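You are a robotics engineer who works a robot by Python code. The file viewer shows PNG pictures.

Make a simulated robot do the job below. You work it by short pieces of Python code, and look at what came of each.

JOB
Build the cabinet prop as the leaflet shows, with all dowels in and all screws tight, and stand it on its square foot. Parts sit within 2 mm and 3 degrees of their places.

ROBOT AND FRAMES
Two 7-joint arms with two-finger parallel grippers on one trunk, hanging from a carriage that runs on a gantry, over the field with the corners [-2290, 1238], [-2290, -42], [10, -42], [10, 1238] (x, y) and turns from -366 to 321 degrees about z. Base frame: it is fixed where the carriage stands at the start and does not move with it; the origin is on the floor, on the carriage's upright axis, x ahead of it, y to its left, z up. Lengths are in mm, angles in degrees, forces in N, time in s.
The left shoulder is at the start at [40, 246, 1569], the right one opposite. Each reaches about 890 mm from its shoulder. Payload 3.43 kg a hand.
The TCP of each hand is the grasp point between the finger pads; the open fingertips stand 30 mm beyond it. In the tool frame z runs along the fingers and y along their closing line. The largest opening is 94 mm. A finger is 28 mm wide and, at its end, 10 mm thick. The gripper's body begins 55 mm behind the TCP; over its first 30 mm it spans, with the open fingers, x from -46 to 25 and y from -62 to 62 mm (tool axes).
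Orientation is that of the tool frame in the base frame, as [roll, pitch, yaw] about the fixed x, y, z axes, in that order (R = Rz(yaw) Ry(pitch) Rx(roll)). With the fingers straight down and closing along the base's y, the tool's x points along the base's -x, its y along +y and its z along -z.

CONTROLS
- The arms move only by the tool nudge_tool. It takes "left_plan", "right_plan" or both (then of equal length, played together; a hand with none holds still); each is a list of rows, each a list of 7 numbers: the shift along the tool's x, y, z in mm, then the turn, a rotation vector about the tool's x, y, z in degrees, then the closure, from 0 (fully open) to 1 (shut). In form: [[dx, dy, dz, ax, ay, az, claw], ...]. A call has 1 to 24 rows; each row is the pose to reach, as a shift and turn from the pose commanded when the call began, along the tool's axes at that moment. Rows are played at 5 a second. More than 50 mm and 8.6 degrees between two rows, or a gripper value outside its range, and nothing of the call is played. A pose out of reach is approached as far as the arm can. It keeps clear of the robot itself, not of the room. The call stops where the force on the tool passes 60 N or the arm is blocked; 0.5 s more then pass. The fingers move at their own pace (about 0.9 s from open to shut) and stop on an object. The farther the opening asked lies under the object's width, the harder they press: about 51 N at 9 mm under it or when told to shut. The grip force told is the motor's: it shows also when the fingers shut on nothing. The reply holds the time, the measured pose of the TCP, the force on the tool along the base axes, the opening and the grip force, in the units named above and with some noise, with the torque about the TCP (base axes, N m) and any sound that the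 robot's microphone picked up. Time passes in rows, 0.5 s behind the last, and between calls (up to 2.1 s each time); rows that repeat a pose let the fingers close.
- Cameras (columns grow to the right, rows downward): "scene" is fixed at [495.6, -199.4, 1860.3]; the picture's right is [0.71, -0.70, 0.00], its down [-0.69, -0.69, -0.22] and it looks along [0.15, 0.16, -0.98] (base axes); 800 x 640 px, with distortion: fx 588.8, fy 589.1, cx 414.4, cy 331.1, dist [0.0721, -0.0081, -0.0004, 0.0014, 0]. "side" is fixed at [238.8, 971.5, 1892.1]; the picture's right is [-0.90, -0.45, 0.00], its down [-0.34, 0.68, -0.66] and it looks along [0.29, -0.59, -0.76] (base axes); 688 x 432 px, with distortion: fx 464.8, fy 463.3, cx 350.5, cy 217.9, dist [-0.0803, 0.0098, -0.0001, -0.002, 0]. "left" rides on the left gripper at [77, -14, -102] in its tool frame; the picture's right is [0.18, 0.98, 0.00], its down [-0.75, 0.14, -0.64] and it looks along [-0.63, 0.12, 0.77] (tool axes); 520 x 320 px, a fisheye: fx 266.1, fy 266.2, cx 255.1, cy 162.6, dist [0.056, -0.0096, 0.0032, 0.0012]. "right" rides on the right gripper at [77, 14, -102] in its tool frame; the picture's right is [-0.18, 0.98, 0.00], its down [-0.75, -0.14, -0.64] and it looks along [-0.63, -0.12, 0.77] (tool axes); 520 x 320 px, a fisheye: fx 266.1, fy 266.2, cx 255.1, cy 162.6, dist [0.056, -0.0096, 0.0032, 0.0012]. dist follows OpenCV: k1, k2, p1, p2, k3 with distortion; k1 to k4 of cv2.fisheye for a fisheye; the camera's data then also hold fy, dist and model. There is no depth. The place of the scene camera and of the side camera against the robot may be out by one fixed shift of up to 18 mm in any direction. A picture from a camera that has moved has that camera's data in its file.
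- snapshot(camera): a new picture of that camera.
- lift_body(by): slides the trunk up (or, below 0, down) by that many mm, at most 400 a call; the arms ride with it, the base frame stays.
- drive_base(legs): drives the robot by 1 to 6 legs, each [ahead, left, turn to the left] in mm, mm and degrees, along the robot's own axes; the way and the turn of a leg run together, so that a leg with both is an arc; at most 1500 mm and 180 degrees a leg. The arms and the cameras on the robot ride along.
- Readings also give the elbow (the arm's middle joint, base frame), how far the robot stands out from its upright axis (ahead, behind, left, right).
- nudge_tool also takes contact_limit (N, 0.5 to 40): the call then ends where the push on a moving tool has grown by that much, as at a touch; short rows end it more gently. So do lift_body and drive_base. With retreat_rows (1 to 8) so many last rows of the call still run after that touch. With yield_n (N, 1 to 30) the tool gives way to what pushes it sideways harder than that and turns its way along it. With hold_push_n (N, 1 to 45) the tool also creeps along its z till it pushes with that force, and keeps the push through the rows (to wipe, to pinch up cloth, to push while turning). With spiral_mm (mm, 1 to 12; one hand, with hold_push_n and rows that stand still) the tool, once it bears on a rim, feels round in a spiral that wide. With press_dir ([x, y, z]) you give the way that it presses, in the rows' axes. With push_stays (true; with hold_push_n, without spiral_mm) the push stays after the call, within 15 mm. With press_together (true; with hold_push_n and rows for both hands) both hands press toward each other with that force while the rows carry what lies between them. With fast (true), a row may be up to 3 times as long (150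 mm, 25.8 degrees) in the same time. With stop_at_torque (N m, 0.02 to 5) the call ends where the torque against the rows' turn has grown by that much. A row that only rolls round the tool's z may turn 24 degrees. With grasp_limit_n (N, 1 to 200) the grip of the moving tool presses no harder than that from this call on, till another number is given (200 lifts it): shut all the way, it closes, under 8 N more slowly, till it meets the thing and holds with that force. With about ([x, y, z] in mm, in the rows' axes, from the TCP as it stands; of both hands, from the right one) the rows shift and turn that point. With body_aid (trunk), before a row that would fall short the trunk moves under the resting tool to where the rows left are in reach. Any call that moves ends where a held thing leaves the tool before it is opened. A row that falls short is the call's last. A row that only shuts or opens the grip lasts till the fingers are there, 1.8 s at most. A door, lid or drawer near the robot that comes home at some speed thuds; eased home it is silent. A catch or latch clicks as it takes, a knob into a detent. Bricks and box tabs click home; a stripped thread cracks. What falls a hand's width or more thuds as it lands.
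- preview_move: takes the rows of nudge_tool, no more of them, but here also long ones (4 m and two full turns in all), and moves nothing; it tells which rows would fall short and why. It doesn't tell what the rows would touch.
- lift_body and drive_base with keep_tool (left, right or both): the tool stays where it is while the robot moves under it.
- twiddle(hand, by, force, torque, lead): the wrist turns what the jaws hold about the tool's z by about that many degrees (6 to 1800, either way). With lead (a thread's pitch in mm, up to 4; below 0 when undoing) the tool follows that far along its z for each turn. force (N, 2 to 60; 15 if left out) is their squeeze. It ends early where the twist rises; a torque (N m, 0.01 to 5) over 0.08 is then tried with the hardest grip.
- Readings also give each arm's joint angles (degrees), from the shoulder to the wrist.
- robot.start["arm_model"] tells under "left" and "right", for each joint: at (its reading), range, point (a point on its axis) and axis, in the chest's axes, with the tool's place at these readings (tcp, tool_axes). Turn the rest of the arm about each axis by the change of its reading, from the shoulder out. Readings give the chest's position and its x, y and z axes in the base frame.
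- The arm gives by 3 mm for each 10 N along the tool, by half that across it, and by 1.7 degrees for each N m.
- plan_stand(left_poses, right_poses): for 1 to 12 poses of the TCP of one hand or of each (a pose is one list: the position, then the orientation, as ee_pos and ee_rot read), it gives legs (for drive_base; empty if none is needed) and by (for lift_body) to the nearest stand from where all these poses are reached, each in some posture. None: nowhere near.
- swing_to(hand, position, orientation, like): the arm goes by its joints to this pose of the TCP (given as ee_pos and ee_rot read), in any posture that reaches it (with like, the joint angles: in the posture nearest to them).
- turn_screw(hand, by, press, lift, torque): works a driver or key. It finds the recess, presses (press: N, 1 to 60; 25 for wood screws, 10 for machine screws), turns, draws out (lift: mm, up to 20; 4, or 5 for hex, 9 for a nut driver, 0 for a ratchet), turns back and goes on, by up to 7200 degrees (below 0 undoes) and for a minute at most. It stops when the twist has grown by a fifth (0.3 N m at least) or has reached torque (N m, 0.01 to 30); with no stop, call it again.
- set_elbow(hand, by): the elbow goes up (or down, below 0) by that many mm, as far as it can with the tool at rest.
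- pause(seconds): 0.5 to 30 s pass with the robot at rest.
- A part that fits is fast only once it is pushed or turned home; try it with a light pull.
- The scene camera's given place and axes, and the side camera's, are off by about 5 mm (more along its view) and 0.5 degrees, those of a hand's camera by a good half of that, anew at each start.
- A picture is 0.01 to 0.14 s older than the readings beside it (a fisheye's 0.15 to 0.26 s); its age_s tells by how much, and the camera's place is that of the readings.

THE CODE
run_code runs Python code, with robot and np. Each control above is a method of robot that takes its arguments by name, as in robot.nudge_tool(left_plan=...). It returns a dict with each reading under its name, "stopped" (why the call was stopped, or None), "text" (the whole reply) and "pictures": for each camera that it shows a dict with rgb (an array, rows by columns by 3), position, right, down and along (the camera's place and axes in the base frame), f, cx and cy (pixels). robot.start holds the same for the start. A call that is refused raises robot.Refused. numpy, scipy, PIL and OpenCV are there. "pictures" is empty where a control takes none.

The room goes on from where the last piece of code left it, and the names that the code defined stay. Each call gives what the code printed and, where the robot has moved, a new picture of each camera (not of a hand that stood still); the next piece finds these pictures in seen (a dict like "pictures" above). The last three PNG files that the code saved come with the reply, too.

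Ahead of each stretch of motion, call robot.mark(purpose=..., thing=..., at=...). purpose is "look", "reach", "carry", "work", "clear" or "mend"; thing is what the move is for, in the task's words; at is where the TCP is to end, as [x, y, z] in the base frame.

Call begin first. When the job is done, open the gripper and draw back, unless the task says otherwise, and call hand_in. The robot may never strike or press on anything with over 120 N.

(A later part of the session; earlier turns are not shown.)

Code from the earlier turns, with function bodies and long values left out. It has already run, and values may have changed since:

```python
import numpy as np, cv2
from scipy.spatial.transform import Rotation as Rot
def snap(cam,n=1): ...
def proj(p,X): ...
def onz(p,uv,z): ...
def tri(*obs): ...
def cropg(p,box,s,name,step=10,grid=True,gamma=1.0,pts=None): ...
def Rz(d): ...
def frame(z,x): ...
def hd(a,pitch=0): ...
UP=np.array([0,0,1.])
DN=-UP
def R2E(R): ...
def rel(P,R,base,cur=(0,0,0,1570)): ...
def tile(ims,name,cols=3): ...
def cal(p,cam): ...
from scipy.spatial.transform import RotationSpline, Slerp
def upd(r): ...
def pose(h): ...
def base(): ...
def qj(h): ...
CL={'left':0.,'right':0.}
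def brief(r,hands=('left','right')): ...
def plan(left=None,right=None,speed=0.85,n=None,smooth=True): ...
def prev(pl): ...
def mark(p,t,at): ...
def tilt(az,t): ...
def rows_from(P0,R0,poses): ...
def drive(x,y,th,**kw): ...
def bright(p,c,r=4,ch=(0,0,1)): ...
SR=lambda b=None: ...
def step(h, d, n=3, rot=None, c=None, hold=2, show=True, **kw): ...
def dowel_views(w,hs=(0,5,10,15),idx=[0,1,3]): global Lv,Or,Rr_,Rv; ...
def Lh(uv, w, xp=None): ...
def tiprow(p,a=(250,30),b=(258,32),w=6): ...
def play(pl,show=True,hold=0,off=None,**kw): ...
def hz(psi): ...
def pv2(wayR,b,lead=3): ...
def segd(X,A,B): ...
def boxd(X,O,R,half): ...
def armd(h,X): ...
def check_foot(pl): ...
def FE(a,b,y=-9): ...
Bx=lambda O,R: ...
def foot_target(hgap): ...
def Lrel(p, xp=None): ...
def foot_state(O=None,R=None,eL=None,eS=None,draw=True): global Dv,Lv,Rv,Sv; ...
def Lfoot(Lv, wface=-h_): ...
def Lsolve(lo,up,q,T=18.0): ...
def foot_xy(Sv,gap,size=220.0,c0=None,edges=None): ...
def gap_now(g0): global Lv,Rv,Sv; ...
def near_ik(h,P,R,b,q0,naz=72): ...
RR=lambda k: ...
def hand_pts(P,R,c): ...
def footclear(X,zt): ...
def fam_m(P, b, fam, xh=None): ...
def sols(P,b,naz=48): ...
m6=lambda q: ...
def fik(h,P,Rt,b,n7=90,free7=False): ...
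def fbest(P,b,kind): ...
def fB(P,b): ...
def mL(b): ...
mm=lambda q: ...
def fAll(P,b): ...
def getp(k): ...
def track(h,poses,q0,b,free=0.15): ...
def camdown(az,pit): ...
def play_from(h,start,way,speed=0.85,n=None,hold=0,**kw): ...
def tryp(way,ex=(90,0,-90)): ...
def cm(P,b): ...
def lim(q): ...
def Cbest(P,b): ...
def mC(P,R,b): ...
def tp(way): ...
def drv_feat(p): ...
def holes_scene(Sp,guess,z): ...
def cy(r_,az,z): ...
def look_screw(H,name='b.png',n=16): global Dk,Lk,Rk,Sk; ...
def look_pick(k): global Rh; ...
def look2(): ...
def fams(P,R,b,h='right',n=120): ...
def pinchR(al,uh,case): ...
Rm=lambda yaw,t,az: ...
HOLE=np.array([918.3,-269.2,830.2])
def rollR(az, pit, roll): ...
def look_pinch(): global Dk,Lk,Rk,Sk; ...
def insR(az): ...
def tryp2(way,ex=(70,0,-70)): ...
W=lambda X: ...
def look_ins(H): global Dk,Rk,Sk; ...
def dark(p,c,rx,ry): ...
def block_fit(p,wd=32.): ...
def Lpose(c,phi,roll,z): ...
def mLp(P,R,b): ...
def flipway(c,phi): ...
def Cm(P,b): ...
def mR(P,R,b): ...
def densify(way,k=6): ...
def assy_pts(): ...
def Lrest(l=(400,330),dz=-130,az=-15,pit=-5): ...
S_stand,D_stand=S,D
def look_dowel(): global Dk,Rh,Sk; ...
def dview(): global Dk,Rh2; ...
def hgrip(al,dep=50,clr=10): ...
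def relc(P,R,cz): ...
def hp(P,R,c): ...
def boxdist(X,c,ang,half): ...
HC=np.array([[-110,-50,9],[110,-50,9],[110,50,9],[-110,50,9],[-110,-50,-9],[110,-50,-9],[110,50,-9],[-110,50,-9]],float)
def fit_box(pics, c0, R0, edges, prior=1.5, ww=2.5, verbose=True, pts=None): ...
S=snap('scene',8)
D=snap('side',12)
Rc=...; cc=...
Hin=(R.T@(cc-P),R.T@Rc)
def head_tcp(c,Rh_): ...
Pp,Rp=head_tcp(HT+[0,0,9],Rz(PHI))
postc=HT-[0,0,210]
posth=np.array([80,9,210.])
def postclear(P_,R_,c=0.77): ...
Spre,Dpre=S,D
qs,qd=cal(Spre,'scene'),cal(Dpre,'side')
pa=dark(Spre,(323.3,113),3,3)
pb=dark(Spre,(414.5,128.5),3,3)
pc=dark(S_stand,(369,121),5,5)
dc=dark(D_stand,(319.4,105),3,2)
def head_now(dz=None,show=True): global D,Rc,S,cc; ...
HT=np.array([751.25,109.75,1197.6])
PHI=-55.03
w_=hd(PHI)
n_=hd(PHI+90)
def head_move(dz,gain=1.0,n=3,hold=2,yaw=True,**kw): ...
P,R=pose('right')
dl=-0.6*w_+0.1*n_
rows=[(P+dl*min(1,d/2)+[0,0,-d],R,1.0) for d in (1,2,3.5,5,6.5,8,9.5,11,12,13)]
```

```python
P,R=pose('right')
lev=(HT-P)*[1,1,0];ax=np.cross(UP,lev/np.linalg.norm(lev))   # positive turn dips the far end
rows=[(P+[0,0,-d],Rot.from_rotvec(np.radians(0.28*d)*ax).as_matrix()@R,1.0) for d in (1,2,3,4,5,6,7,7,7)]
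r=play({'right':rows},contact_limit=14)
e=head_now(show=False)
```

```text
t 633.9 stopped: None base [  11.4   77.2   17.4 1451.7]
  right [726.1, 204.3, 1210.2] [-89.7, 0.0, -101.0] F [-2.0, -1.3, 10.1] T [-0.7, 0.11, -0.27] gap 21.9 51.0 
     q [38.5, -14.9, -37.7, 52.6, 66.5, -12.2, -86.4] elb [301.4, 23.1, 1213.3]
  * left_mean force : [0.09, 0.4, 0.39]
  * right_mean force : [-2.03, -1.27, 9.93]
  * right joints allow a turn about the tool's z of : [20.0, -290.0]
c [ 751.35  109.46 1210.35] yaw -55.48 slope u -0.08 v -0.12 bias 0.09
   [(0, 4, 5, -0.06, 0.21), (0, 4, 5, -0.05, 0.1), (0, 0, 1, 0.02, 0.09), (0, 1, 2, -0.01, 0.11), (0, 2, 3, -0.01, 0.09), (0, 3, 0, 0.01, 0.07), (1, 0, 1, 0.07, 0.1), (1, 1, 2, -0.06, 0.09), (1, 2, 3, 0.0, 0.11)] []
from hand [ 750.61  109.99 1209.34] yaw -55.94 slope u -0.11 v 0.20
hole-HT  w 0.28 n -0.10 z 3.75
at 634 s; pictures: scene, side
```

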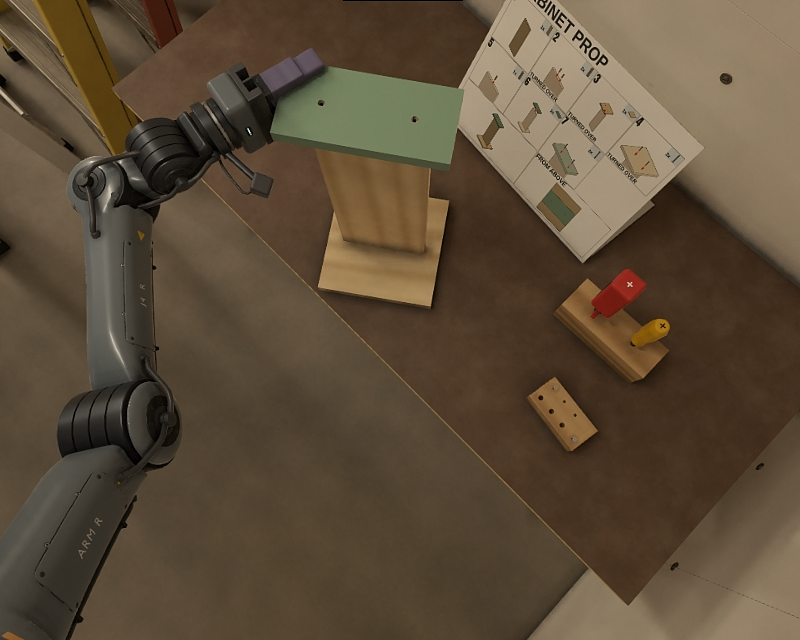

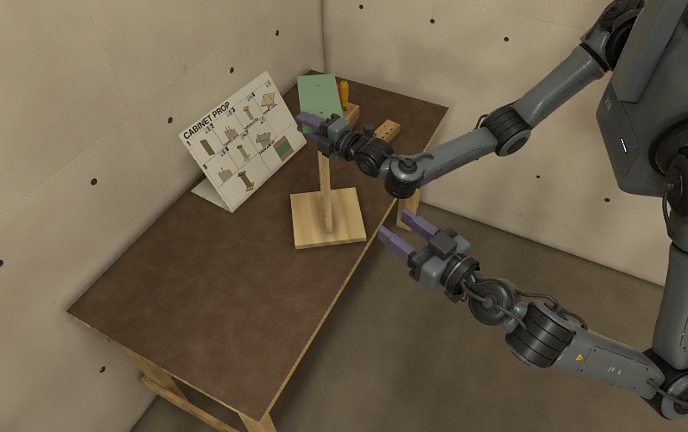

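```python
P,R=pose('right')
rows=[(P+[0,0,d],Rot.from_rotvec(-np.radians(0.33*d)*ax).as_matrix()@R,1.0) for d in (1.3,3,4.3,4.3,4.3)]
r=play({'right':rows})
e=head_now(show=False)
```

```text
t 635.0 stopped: None base [  11.5   77.3   17.4 1451.6]
  right [725.3, 204.9, 1210.5] [-89.8, 0.1, -100.6] F [0.2, -0.3, 0.6] T [0.18, 0.18, -0.02] gap 21.9 51.2 
     q [38.2, -14.5, -37.9, 53.5, 66.3, -12.5, -86.7] elb [300.3, 21.8, 1213.3]
  * left_mean force : [0.0, -0.18, -0.05]
  * right_mean force : [-0.9, -0.72, 1.43]
  * right joints allow a turn about the tool's z of : [20.0, -290.0]
c [ 751.17  109.41 1210.21] yaw -55.20 slope u -0.10 v -0.23 bias 0.11
   [(0, 4, 5, -0.07, 0.24), (0, 4, 5, -0.04, 0.14), (0, 0, 1, 0.04, 0.14), (0, 1, 2, 0.04, 0.11), (0, 2, 3, -0.0, 0.12), (0, 3, 0, 0.04, 0.07), (1, 0, 1, 0.07, 0.1), (1, 1, 2, -0.04, 0.1), (1, 2, 3, 0.01, 0.13)] []
from hand [ 750.47  110.77 1209.42] yaw -55.54 slope u -0.25 v 0.20
hole-HT  w 0.22 n -0.30 z 3.61
at 635 s; pictures: scene, left, side
```

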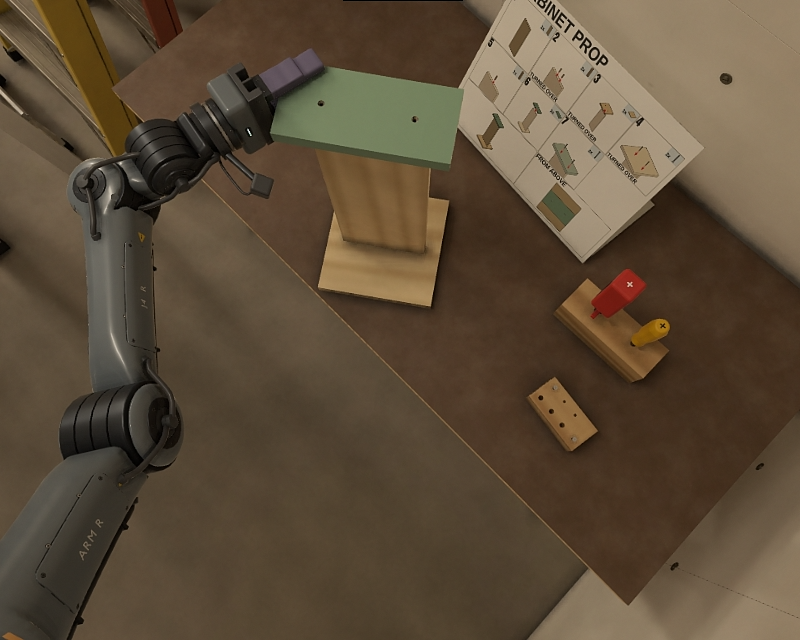

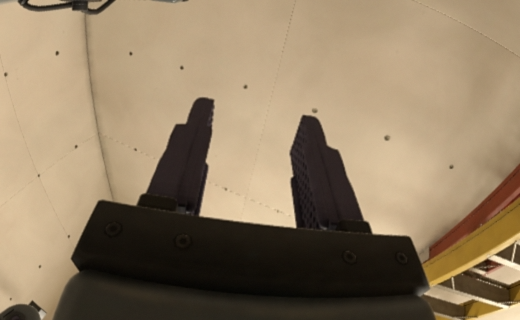

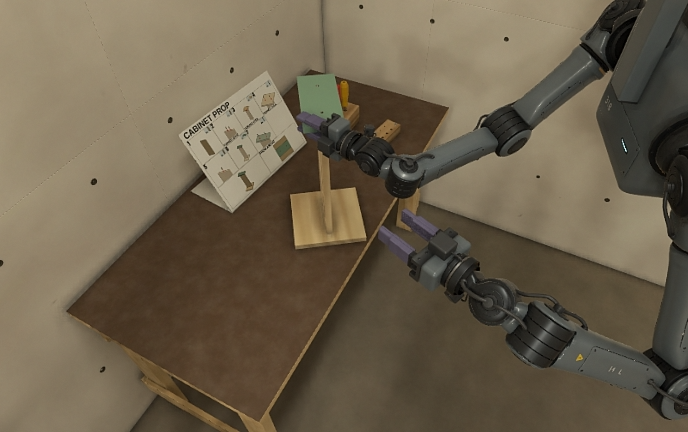

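```python
P,R=pose('right');b=base()
headc=cc.copy();hh=np.array([110,50,9.])
def clr2(x): 
    X=hp(*x);return boxdist(X,headc,PHI,hh),boxdist(X,postc,PHI,posth)
for az,t in ((15,40),(15,30)):
    Rpr=tilt(az,t);Ppr=np.r_[HT[:2],headc[2]+9]-Rpr@[14,0,30.5]
    sl=Slerp([0,1],Rot.from_matrix([R,Rpr]))
    wy=[(P-R[:,2]*62,R,0.55),(np.array([635,190,1250.]),sl(0.2).as_matrix(),0.7),(np.array([675,135,1292.]),sl(0.65).as_matrix(),1.0),(Ppr+[-8,0,22],Rpr,1.0),(Ppr+[0,0,4],Rpr,1.0)]
    c0_=CL['right'];CL['right']=0.55;pl=plan(right=wy);CL['right']=c0_
    print(az,t,Ppr,len(pl['right']),prev(pl))
    print(np.round(np.array([clr2(x) for x in pl['right']]).T))
    o=track('right',[x[:2] for x in pl['right']],qj('right'),b);print(np.round(np.array([x for x in o if x is not None],float)[::-4][::-1]))
```

```text
15 40 [ 742.67  107.45 1251.57] 17 right hand would fall short: row 6, 7, 8, 9, 10, 11, 12, 13, 14, 15, 16, 17 (row 6: the arm would meet the robot's body; short by 17.0 mm and 8.0 degrees; another posture of the arm reaches the last pose; with body_aid the robot looks for a place from which the rows are in reach)
[[12. 12.  8.  1.  0.  5. 14. 23. 31. 36. 39. 38. 36. 32. 27. 19.  4.]
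 [15. 17. 31. 38. 45. 49. 53. 58. 63. 66. 67. 64. 60. 55. 49. 41. 26.]]
[[  37.  -15.  -40.   56.   69.  -13.  -88.    8.  294.   18. 1207.]
 [  28.  -19.  -38.   82.   80.  -21. -100.    4.  247.   26. 1185.]
 [  74.   21.  -93.   93.   64. -106.  -16.    9.  451. -140. 1360.]
 [  52.   15.  -49.   91.   60.  -98.  -26.   17.  405. -125. 1261.]
 [  44.   -3.  -16.   82.   52.  -85.  -34.   20.  358.  -42. 1229.]]
15 30 [ 748.23  108.94 1252.62] 17 right hand would fall short: row 5, 6, 7, 8, 9, 10, 11, 12, 13, 14, 15, 16, 17 (row 5: the arm would meet the robot's body; short by 18.0 mm and 6.0 degrees; another posture of the arm reaches the last pose; with body_aid the robot looks for a place from which the rows are in reach)
[[12. 12.  8.  1.  0.  4. 14. 23. 30. 35. 38. 37. 35. 31. 27. 19.  4.]
 [15. 18. 31. 39. 46. 50. 55. 59. 64. 67. 68. 65. 60. 55. 48. 41. 26.]]
[[  37.  -15.  -40.   56.   69.  -13.  -88.    8.  294.   18. 1207.]
 [  29.  -20.  -37.   80.   81.  -21. -102.    3.  247.   35. 1191.]
 [  72.   20.  -88.   91.   61. -110.  -18.    5.  449. -132. 1353.]
 [  55.   13.  -49.   86.   57. -106.  -26.    9.  414. -112. 1278.]
 [  51.   -2.  -18.   72.   52.  -95.  -32.   20.  387.  -43. 1262.]]
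at 635 s; pictures: scene, side
```

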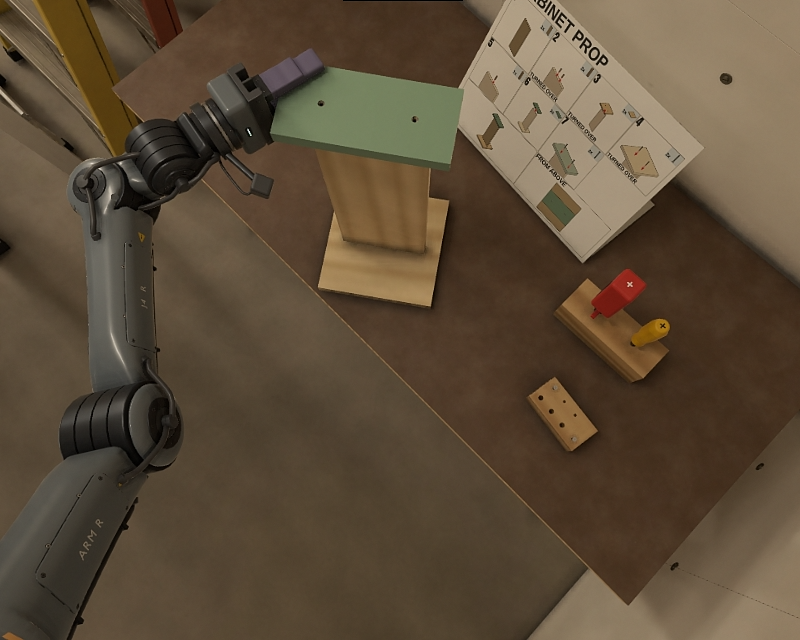

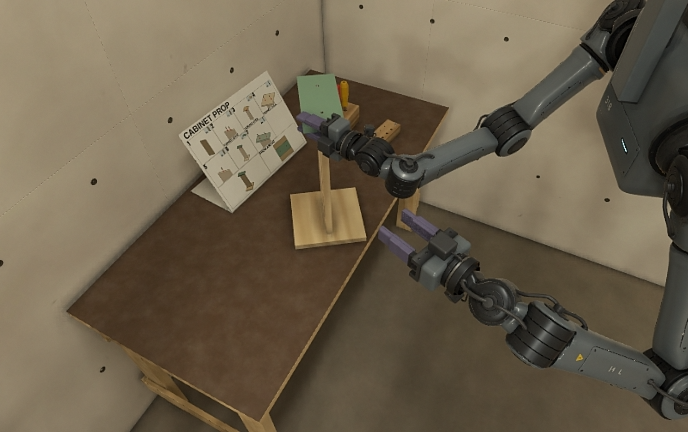

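```python
def hpd(P,R,c):
    g=93.9*(1-c)/2;o=[]
    for x in(-14,0,14):
        for z in np.arange(30.5,-56,-8.5):
            for y in ((g+1,g+11) if z>0 else (g-2,g+7,g+16)):
                o+=[(x,y,z),(x,-y,z)]
    for x in(-46,-10,25):
        for y in np.linspace(-62,62,9):
            for z in(-55,-70,-85,-130):o.append((x,y,z))
    for x in(40,57,77,97):
        for y in(-6,14,34):
            for z in((-82,-102,-122) if x>40 else (-120,-135)):o.append((x,y,z))
    return P+np.array(o)@R.T
def clr2(x): 
    X=hpd(*x);return boxdist(X,headc,PHI,hh),boxdist(X,postc,PHI,posth)
def mkplan(wy,c0):
    c_=CL['right'];CL['right']=c0;pl=plan(right=wy);CL['right']=c_;return pl
Rpr=tilt(15,38);Ppr=np.r_[HT[:2],headc[2]+9]-Rpr@[14,0,30.5]
for th,d,ps in ((125,62,0),(125,65,10),(145,68,5),(145,72,15),(165,85,5),(165,88,15)):
    R1=hz(ps);W1=P+d*hd(th)
    R2=hz(ps+8);W2=W1+[-2,-4,50]
    sl=Slerp([0,1],Rot.from_matrix([R2,Rpr]))
    wy=[(W1,R1,0.55),(W2,R2,0.75),(np.array([690,160,1300.]),sl(0.45).as_matrix(),1.0),(Ppr+[-8,4,24],Rpr,1.0),(Ppr+[0,0,4],Rpr,1.0)]
    pl=mkplan(wy,0.55)
    cl=np.array([clr2(x) for x in pl['right']])
    print(th,d,ps,len(pl['right']),prev(pl)[:130]);print('   ',np.round(cl[:,0]),cl[:,1].min().round())
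```

```text
125 62 0 19 every row is in reach
    [10. 13. 17. 25. 32. 39. 44. 44. 48. 53. 51. 49. 46. 43. 39. 34. 28. 19.  4.] 25.0
125 65 10 21 every row is in reach
    [10. 13. 20. 24. 22. 31. 38. 38. 38. 43. 49. 53. 51. 48. 46. 42. 38. 34. 28. 19.  4.] 24.0
145 68 5 20 every row is in reach
    [10. 13. 23. 21. 31. 36. 42. 46. 48. 51. 53. 51. 48. 46. 42. 39. 34. 28. 19.  4.] 20.0
145 72 15 22 every row is in reach
    [10. 13. 17. 27. 29. 35. 38. 41. 41. 43. 47. 51. 53. 51. 48. 46. 42. 38. 34. 28. 19.  4.] 19.0
165 85 5 20 every row is in reach
    [10. 13. 22. 22. 30. 35. 41. 47. 51. 53. 53. 51. 49. 46. 43. 39. 34. 28. 19.  4.] 15.0
165 88 15 22 every row is in reach
    [10. 13. 17. 27. 28. 35. 38. 41. 45. 50. 51. 52. 53. 51. 48. 46. 42. 38. 34. 28. 19.  4.] 15.0
at 635 s; pictures: scene, side
```

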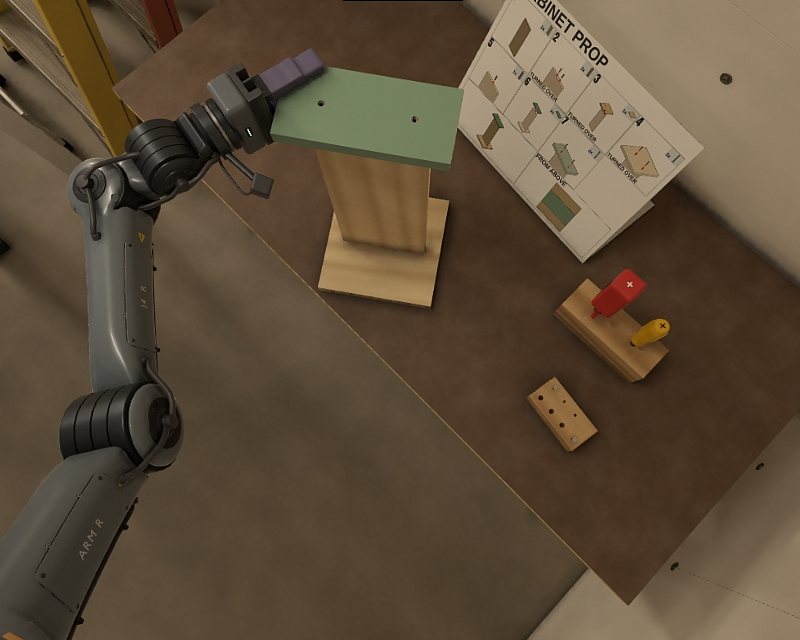

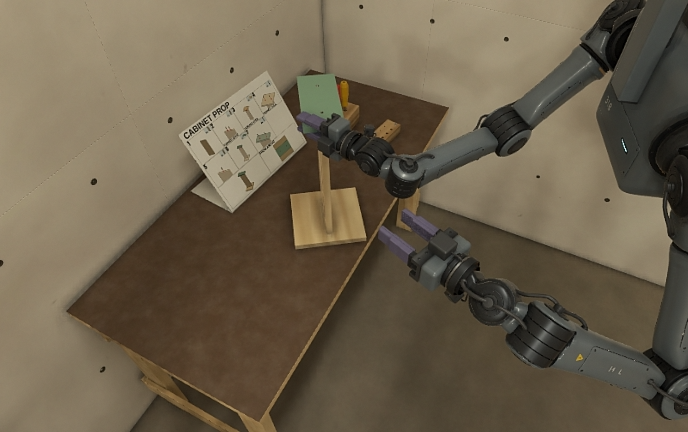

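```python
th,d,ps=145,68,5
R1=hz(ps);W1=P+d*hd(th);R2=hz(ps+8);W2=W1+[-2,-4,50]
sl=Slerp([0,1],Rot.from_matrix([R2,Rpr]))
wy=[(W1,R1,0.55),(W2,R2,0.75),(np.array([690,160,1300.]),sl(0.45).as_matrix(),1.0),(Ppr+[-8,4,28],Rpr,1.0),(Ppr+[0,0,9],Rpr,1.0)]
pl=mkplan(wy,0.55);pl['right']=[(P,R,0.55)]+pl['right']
t=prev(pl);print(t)
if 'every row is in reach' in t:
    mark('reach','green head, to press it home',Ppr)
    r=play(pl,hold=1)
    P,R=pose('right');print('contact',P+R@[14,0,30.5]-np.r_[HT[:2],headc[2]+9])
```

```text
every row is in reach
t 641.4 stopped: None base [  11.4   77.2   17.4 1452. ]
  right [743.5, 108.6, 1258.7] [179.8, 38.0, -164.9] F [0.1, 0.3, -0.6] T [0.02, 0.01, 0.0] gap 0.2 38.9 
     q [46.2, -3.7, -15.6, 79.1, 56.1, -87.0, -38.2] elb [365.4, -36.5, 1240.9]
  * right joints allow a turn about the tool's z of : [250.0, -290.0]
contact [-0.3   0.97  6.84]
at 641 s; pictures: scene, right, side
```

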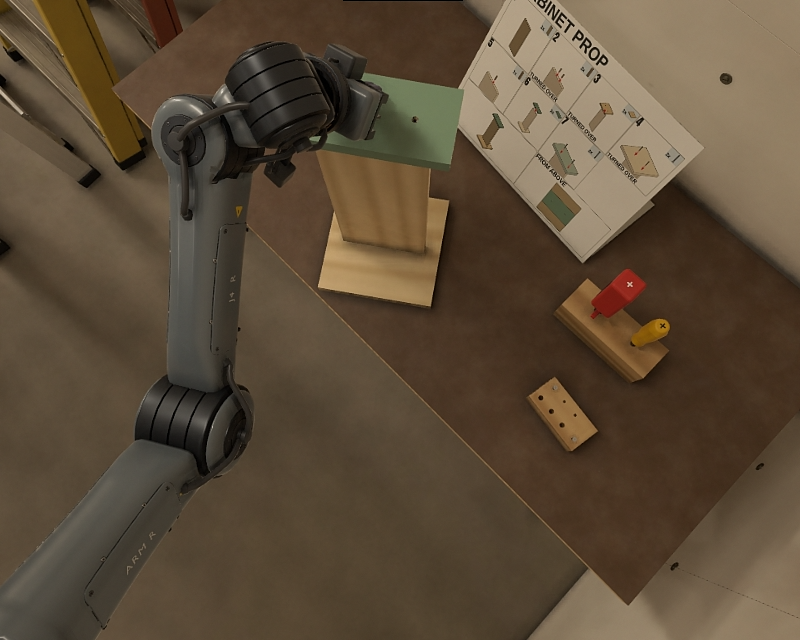

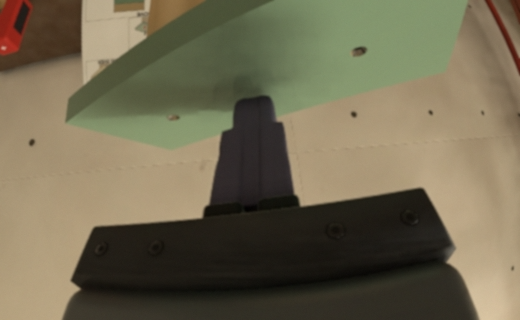

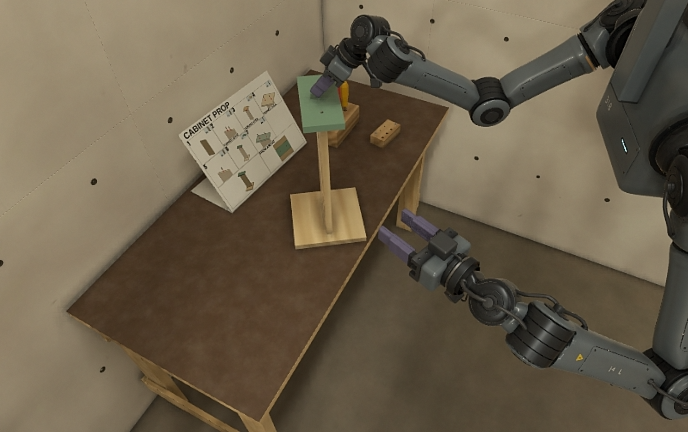

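```python
ED_S=[(4,5,.88,.98),(0,1,.5,.95),(1,2,.05,.5),(2,3,.05,.4)];ED_D=[(0,1,.05,.35),(2,3,.05,.95),(3,0,.1,.9),(1,2,.5,.95),(7,4,.05,.3),(7,4,.72,.95)]
def head_fit(es=None,ed=None,show=False):
    global S,D,cc,Rc
    S=snap('scene',8);D=snap('side',12);qs,qd=cal(S,'scene'),cal(D,'side')
    cc,Rc=fit_box([(qs,S),(qd,D)],cc,Rc,[es or ED_S,ed or ED_D],ww=2.5)
    e=cc-9*Rc[:,2]-HT;print('hole-HT  w %.2f n %.2f z %.2f'%(e@w_,e@n_,e[2]))
    if show:
        X=cc+HC@Rc.T;Hh=cc+np.array([[-58,0,9],[58,0,9]])@Rc.T
        tile([cropg(S,(260,40,480,180),4,None,pts=proj(qs,np.r_[X,Hh])),cropg(D,(285,60,365,150),7,None,pts=proj(qd,np.r_[X,Hh]))],'a.png',2)
head_fit()
mark('work','green head, pressed home',Ppr-[0,0,3.6])
P,R=pose('right');dn=[float(x) for x in R.T@DN]
r=upd(robot.nudge_tool(right_plan=[[0,0,0,0,0,0,1.0]]*9,hold_push_n=18,press_dir=dn));brief(r,['right'])
head_fit()
```

```text
c [ 751.43  109.48 1209.59] yaw -55.38 slope u -0.03 v -0.08 bias 0.09
   [(0, 4, 5, -0.02, 0.17), (0, 0, 1, -0.05, 0.08), (0, 1, 2, 0.04, 0.11), (0, 2, 3, -0.05, 0.09), (1, 0, 1, 0.05, 0.14), (1, 2, 3, -0.03, 0.12), (1, 3, 0, -0.06, 0.12), (1, 1, 2, 0.0, 0.11), (1, 7, 4, -0.06, 0.17), (1, 7, 4, 0.21, 0.04)] []
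hole-HT  w 0.32 n -0.02 z 2.99
t 643.3 stopped: None base [  11.4   77.2   17.4 1452. ]
  right [744.8, 107.6, 1249.7] [179.7, 38.8, -165.0] F [-2.7, -0.2, 18.0] T [-0.01, 0.03, -0.03] gap 0.2 39.1 
     q [44.5, -4.9, -14.0, 79.7, 55.1, -84.5, -38.5] elb [356.4, -32.1, 1231.5]
  * left_mean force : [0.02, 0.0, 0.0]
  * right_mean force : [-2.39, -0.7, 12.07]
  * right joints allow a turn about the tool's z of : [90.0, -330.0]
c [ 751.78  109.74 1206.73] yaw -55.33 slope u -0.06 v -0.26 bias 0.11
   [(0, 4, 5, 0.05, 0.09), (0, 0, 1, -0.06, 0.1), (0, 1, 2, 0.01, 0.09), (0, 2, 3, 0.04, 0.09), (1, 0, 1, 0.04, 0.11), (1, 2, 3, -0.06, 0.1), (1, 3, 0, -0.04, 0.13), (1, 1, 2, -0.01, 0.13), (1, 7, 4, 0.02, 0.15), (1, 7, 4, 0.2, 0.28)] []
hole-HT  w 0.31 n 0.39 z 0.13
at 643 s; pictures: scene, right, side
```

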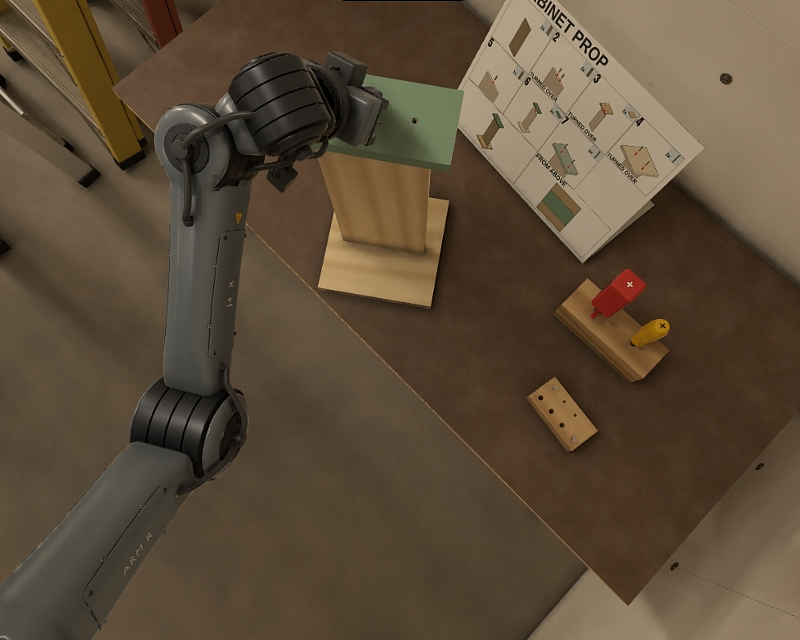

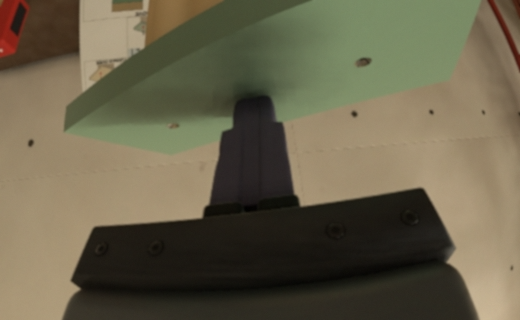

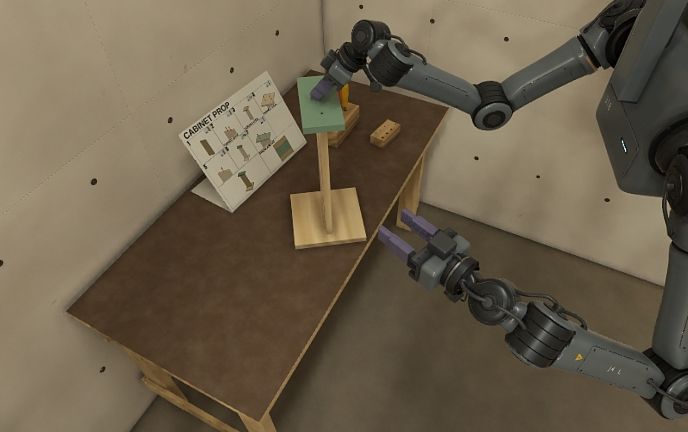

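```python
P,R=pose('right');dn=[float(x) for x in R.T@DN];d=R.T@np.array([-1.5,-0.2,0])
r=upd(robot.nudge_tool(right_plan=[[*(d*k),0,0,0,1.0] for k in (0.4,0.75,1,1,1,1,1)],hold_push_n=35,press_dir=dn));brief(r,['right'])
head_fit(show=True)
```

```text
t 644.9 stopped: None base [  11.4   77.2   17.4 1452.2]
  right [744.6, 107.7, 1249.4] [179.6, 39.7, -164.9] F [-5.4, -1.1, 34.9] T [0.03, -0.11, 0.0] gap 0.2 39.5 
     q [43.6, -5.3, -13.7, 80.7, 54.8, -83.4, -38.6] elb [351.6, -31.7, 1226.8]
  * left_mean force : [-0.1, 0.29, -0.04]
  * right_mean force : [-5.06, -1.48, 34.55]
  * right joints allow a turn about the tool's z of : [80.0, -330.0]
c [ 752.12  109.98 1206.71] yaw -55.34 slope u -0.06 v -0.30 bias 0.11
   [(0, 4, 5, 0.01, 0.12), (0, 0, 1, -0.09, 0.11), (0, 1, 2, 0.05, 0.11), (0, 2, 3, 0.0, 0.1), (1, 0, 1, -0.01, 0.08), (1, 2, 3, -0.05, 0.13), (1, 3, 0, -0.03, 0.14), (1, 1, 2, 0.0, 0.12), (1, 7, 4, -0.01, 0.15), (1, 7, 4, 0.2, 0.33)] []
hole-HT  w 0.29 n 0.80 z 0.11
at 645 s; pictures: scene, left, side, a.png
```

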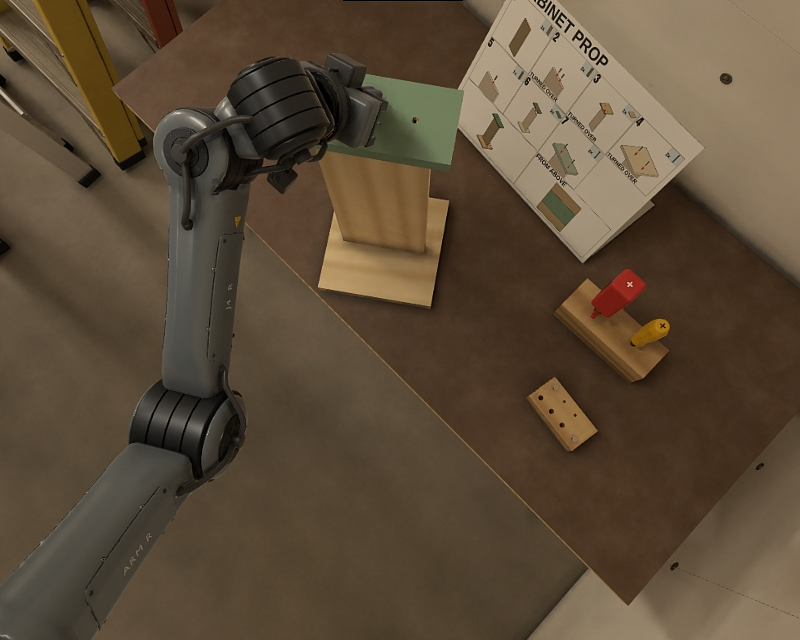

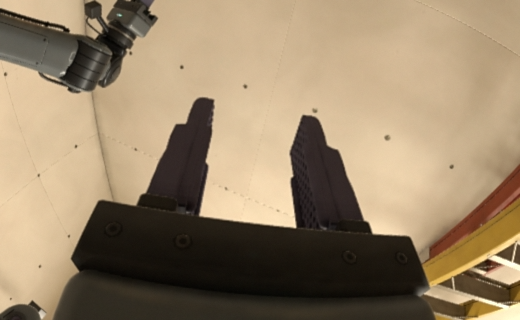

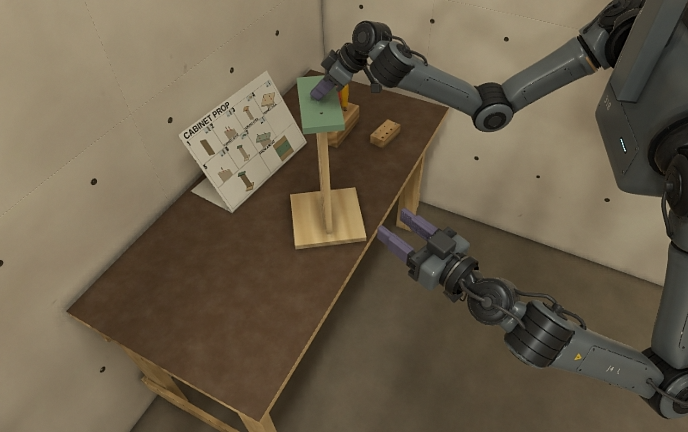

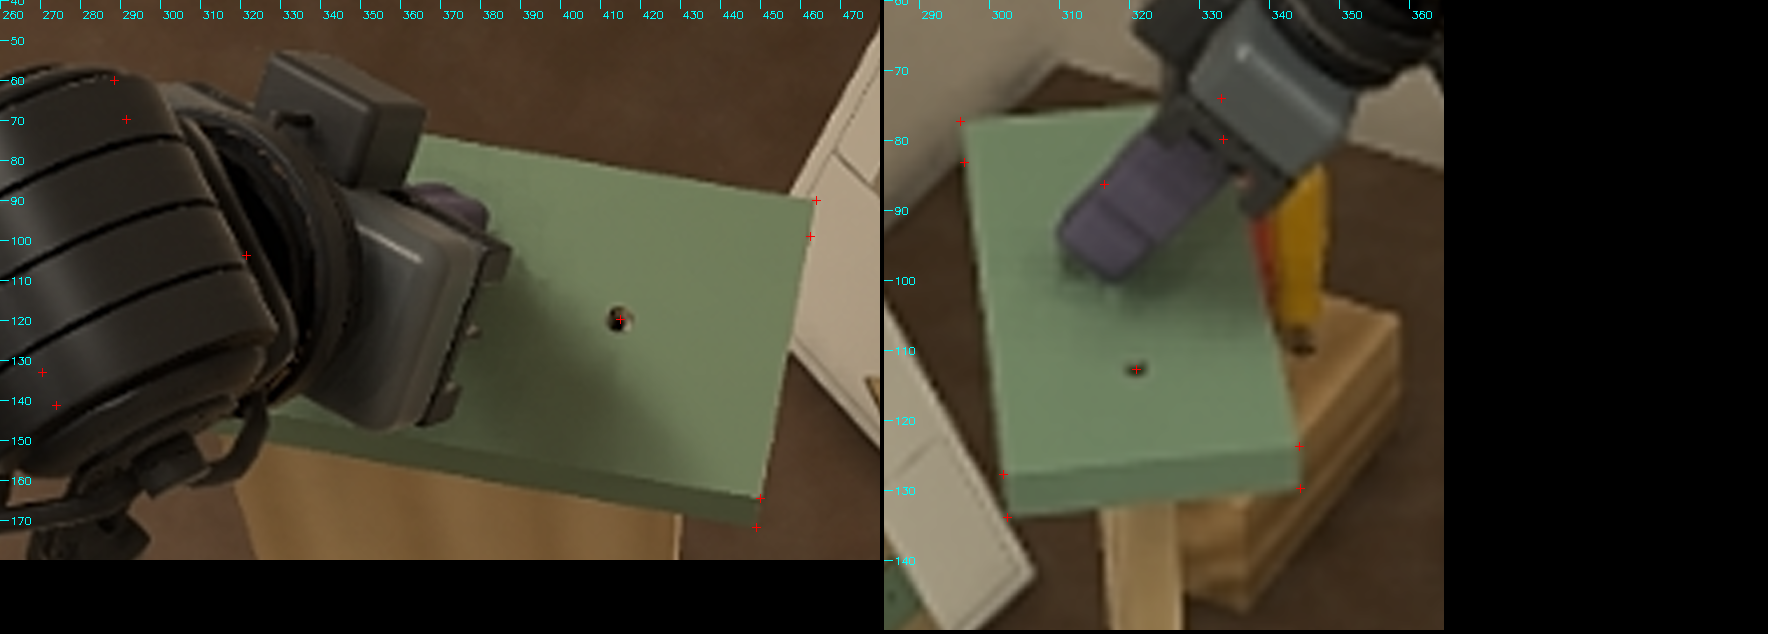

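```python
qs,qd=cal(S,'scene'),cal(D,'side')
us=bright(S,(630,285),4);ud=bright(Dpre,(332.3,85.8),3);print(us,ud)
Xtop,er=tri((qs,np.array(us[:2])),(cal(Dpre,'side'),np.array(ud[:2])));print(Xtop,er,HOLE)
ax_=(Xtop-HOLE)/np.linalg.norm(Xtop-HOLE);print(ax_,np.degrees(np.arccos(ax_[2])))
pts=[Xtop,HOLE]+[Xtop+20*(hd(179.5+a)+hd(179.5+a+90)) for a in (0,90,180,270)]
tile([cropg(S,(575,255,665,335),10,None,pts=proj(qs,pts)),cropg(Dpre,(315,72,365,132),13,None,pts=proj(cal(Dpre,'side'),pts))],'a.png',2)
```

```text
[629.42 284.05] [332.27  85.56]
[ 922.37 -270.36  985.68] [array([-0.02,  0.02]), array([-0.01, -0.01])] [ 918.3 -269.2  830.2]
[ 0.03 -0.01  1.  ] 1.5575715387693523
at 645 s; pictures: a.png
```

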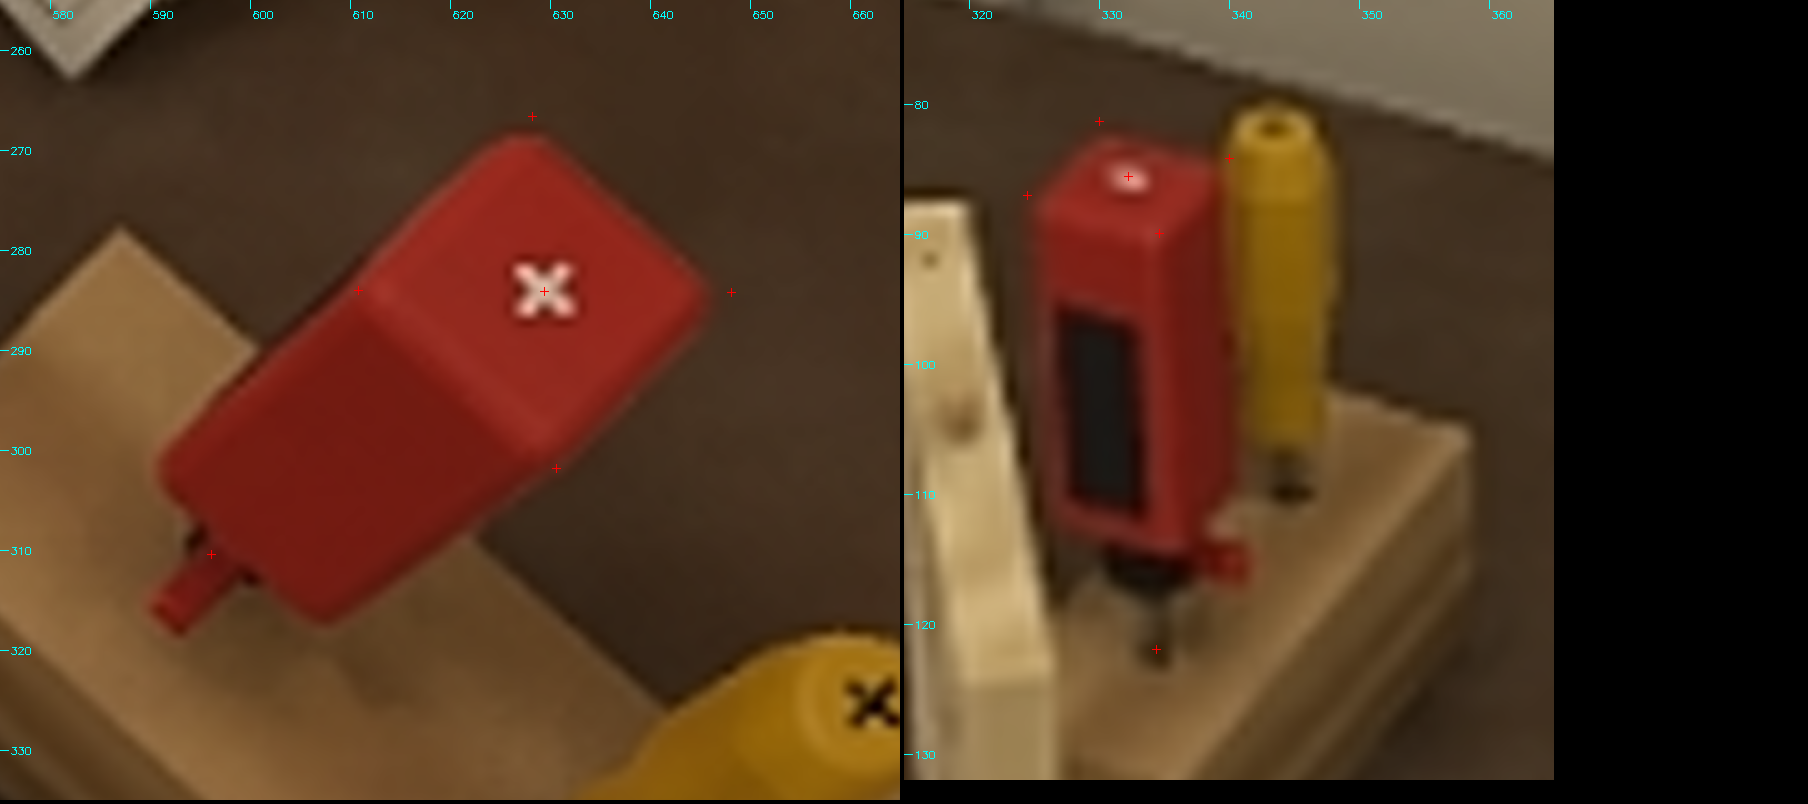

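```python
Xtop=np.array([922.7,-270.4,984.5]);Hs=HOLE+[0.6,-0.2,0]
axd=(Hs-Xtop)/np.linalg.norm(Hs-Xtop)
RDv2=frame(axd,hd(179.5));PDv=Xtop+axd*47.3;print(PDv,R2E(RDv2))
for th in (50,54,58,62):
    for cz in (1150,1190,1230):
        bb=(10,-42,th,cz)
        print(th,cz,[mC(PDv-axd*h,RDv2,bb) for h in (0,40,85)],np.round(np.hypot(*(PDv-SR(bb))[:2])) if len(SR(bb))==3 else np.round(np.hypot(*(PDv[:2]-SR(bb)))))
```

```text
[ 921.54 -270.09  937.22] [179.64089586876293, -1.4138872443619928, 179.50886082481367]
50 1150 [-1, -1, -1] 704.0
50 1190 [-1, -1, -1] 704.0
50 1230 [-1, -1, -1] 704.0
54 1150 [-1, -1, -1] 699.0
54 1190 [-1, -1, -1] 699.0
54 1230 [-1, -1, -1] 699.0
58 1150 [16, 14, -1] 694.0
58 1190 [14, 16, 13] 694.0
58 1230 [-1, 7, 14] 694.0
62 1150 [16, 13, 11] 691.0
62 1190 [18, 16, 13] 691.0
62 1230 [-1, 17, 15] 691.0
at 645 s; pictures: none, as the robot has not moved
```

```python
b=base();P,R=pose('right')
BD=(10,-42,60,1185)
Tw=np.array([912,-268,1055.]);Rw=tilt(-8,45)
dz=b[3]-BD[3]
chain=[(P+[0,0,45],R),(np.array([820,-60,1315.]),tilt(3,42)),(Tw+[0,0,dz],Rw)]
for k in (0.25,0.5,0.75,1.0):
    bb=(b[0]+(BD[0]-b[0])*k,b[1]+(BD[1]-b[1])*k,b[2]+(BD[2]-b[2])*k,BD[3]);chain.append(rel(Tw,Rw,bb,cur=b))
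sl=Slerp([0,1],Rot.from_matrix([Rw,RDv2]))
app=[(np.array([935,-271,1042.]),sl(0.3).as_matrix()),(np.array([942,-272,1032.]),sl(0.6).as_matrix()),(np.array([934,-271,1026.]),sl(0.85).as_matrix()),(PDv-axd*85,RDv2),(PDv-axd*40,RDv2),(PDv,RDv2)]
chain+=[rel(a,b_,BD,cur=b) for a,b_ in app]
print(robot.preview_move(right_plan=rows_from(P,R,[(a,b_,0.33) for a,b_ in chain]))['text'])
o=track('right',densify([(P,R)]+chain,3),qj('right'),b)
for i,x in enumerate(o):
    if i%3==0: print(i/3,np.round(np.array(x,float)) if x is not None else None)
```

```text
every row is in reach
0.0 [  44.   -5.  -13.   81.   54.  -83.  -38.   18.  355.  -32. 1230.]
1.0 [  49.   -2.  -19.   80.   58.  -91.  -38.   21.  380.  -45. 1254.]
2.0 [  53.    5.   -1.   75.   49.  -85.  -38.   28.  407.  -90. 1273.]
3.0 [  69.   15.   23.   44.   31.  -63.  -38.   38.  452. -150. 1365.]
4.0 [  58.   23.   26.   61.   34.  -73.  -38.   42.  428. -204. 1313.]
5.0 [  47.   31.   33.   72.   36.  -79.  -38.   36.  394. -260. 1281.]
6.0 [  36.   38.   44.   80.   37.  -84.  -38.   31.  351. -310. 1260.]
7.0 [  24.   42.   59.   85.   37.  -87.  -38.   28.  303. -349. 1247.]
8.0 [  30.   53.   52.   66.   37.  -94.  -38.   21.  312. -384. 1300.]
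9.0 [  42.   61.   40.   46.   35.  -99.  -38.   16.  324. -404. 1361.]
10.0 [  60.   67.   24.   27.   28. -101.  -34.   14.  331. -412. 1416.]
11.0 [  70.   70.   17.   18.   10. -102.  -20.   13.  326. -418. 1442.]
12.0 [  63.   68.   23.   16.   17.  -98.  -26.   14.  329. -415. 1425.]
13.0 [  56.   67.   30.   16.   15.  -94.  -24.   14.  328. -414. 1408.]
at 645 s; pictures: scene, side
```

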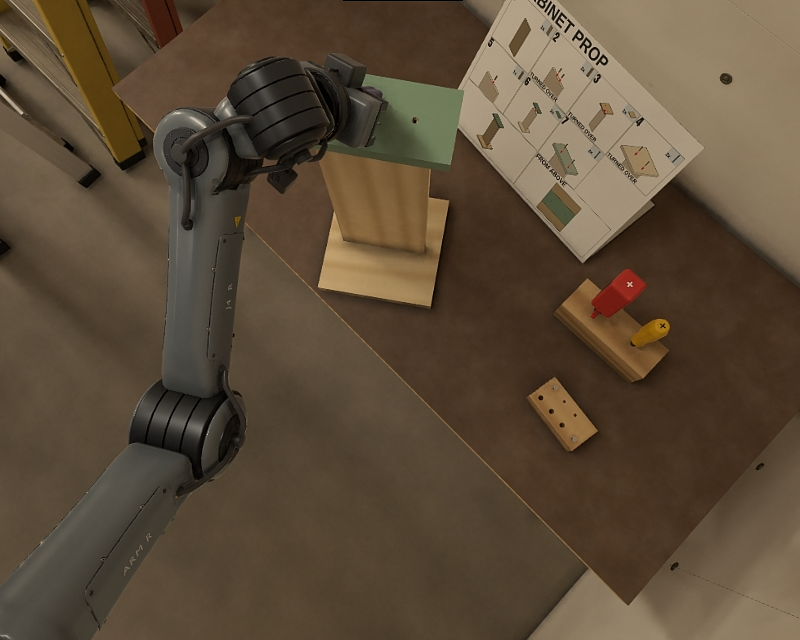

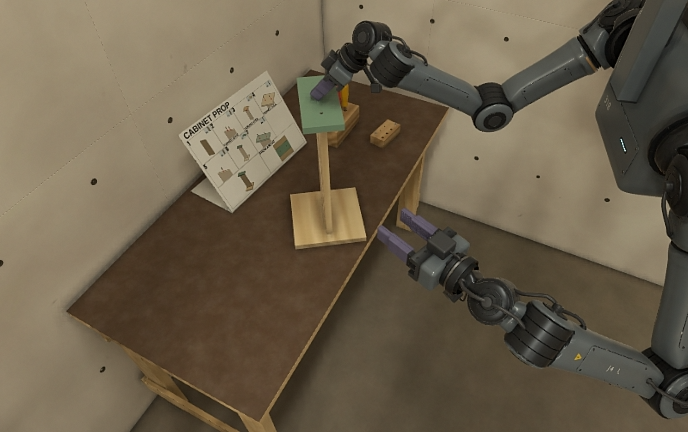

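```python
mark('reach','electric screwdriver',PDv)
P,R=pose('right');st=(np.array([741.2,107.2,P[2]-17]),Rpr)
wy=[(np.array([742,107,1290.]),Rpr,1.0),(np.array([820,-60,1318.]),tilt(3,42),0.6),(Tw+[0,0,dz],Rw,0.33)]
r=play_from('right',st,wy)
P,R=pose('right');print(P-(Tw+[0,0,dz]))
if not r['stopped'] and abs(P[2]-Tw[2]-dz)<15:
    r=upd(robot.lift_body(by=-dz));brief(r,['right'])
    r=drive(10,-42,60,keep_tool='right')
```

```text
t 648.4 stopped: None base [  11.4   77.2   17.4 1450.2]
  right [912.8, -267.9, 1315.6] [179.5, 45.0, 171.5] F [0.0, 0.5, 0.1] T [0.0, 0.03, 0.01] gap 63.1 0.1 
     q [69.2, 15.9, 23.8, 43.0, 29.2, -62.4, -36.6] elb [449.8, -149.6, 1362.5]
  * right joints allow a turn about the tool's z of : [330.0, -310.0]
[ 0.8  0.1 -6.6]
t 652.1 stopped: None base [  11.4   77.2   17.4 1186.8]
  right [911.9, -267.6, 1049.2] [179.5, 45.0, 171.5] F [0.2, -0.7, -0.3] T [-0.02, -0.02, 0.02] gap 63.1 0.0 
     q [69.1, 15.5, 24.4, 43.1, 29.9, -62.0, -37.6] elb [451.1, -149.8, 1097.6]
t 658.8 stopped: None base [  12.3  -38.3   60.1 1184. ]
  left [22.3, 498.7, 1013.1] [-157.2, 89.7, -135.0] F [0.5, -0.3, -0.4] T [-0.01, 0.02, 0.03] gap 47.6 0.1 
     q [-12.8, 27.7, 22.0, 128.7, -45.9, 0.0, 46.0] elb [-346.9, 171.8, 888.7]
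  right [912.7, -269.7, 1048.4] [179.6, 45.1, 171.9] F [0.1, 0.3, 0.2] T [0.02, -0.02, -0.01] gap 63.1 0.1 
     q [27.7, 42.6, 58.0, 82.7, 46.8, -85.2, -49.1] elb [520.1, -148.2, 988.9]
at 659 s; pictures: scene, right, left, side
```

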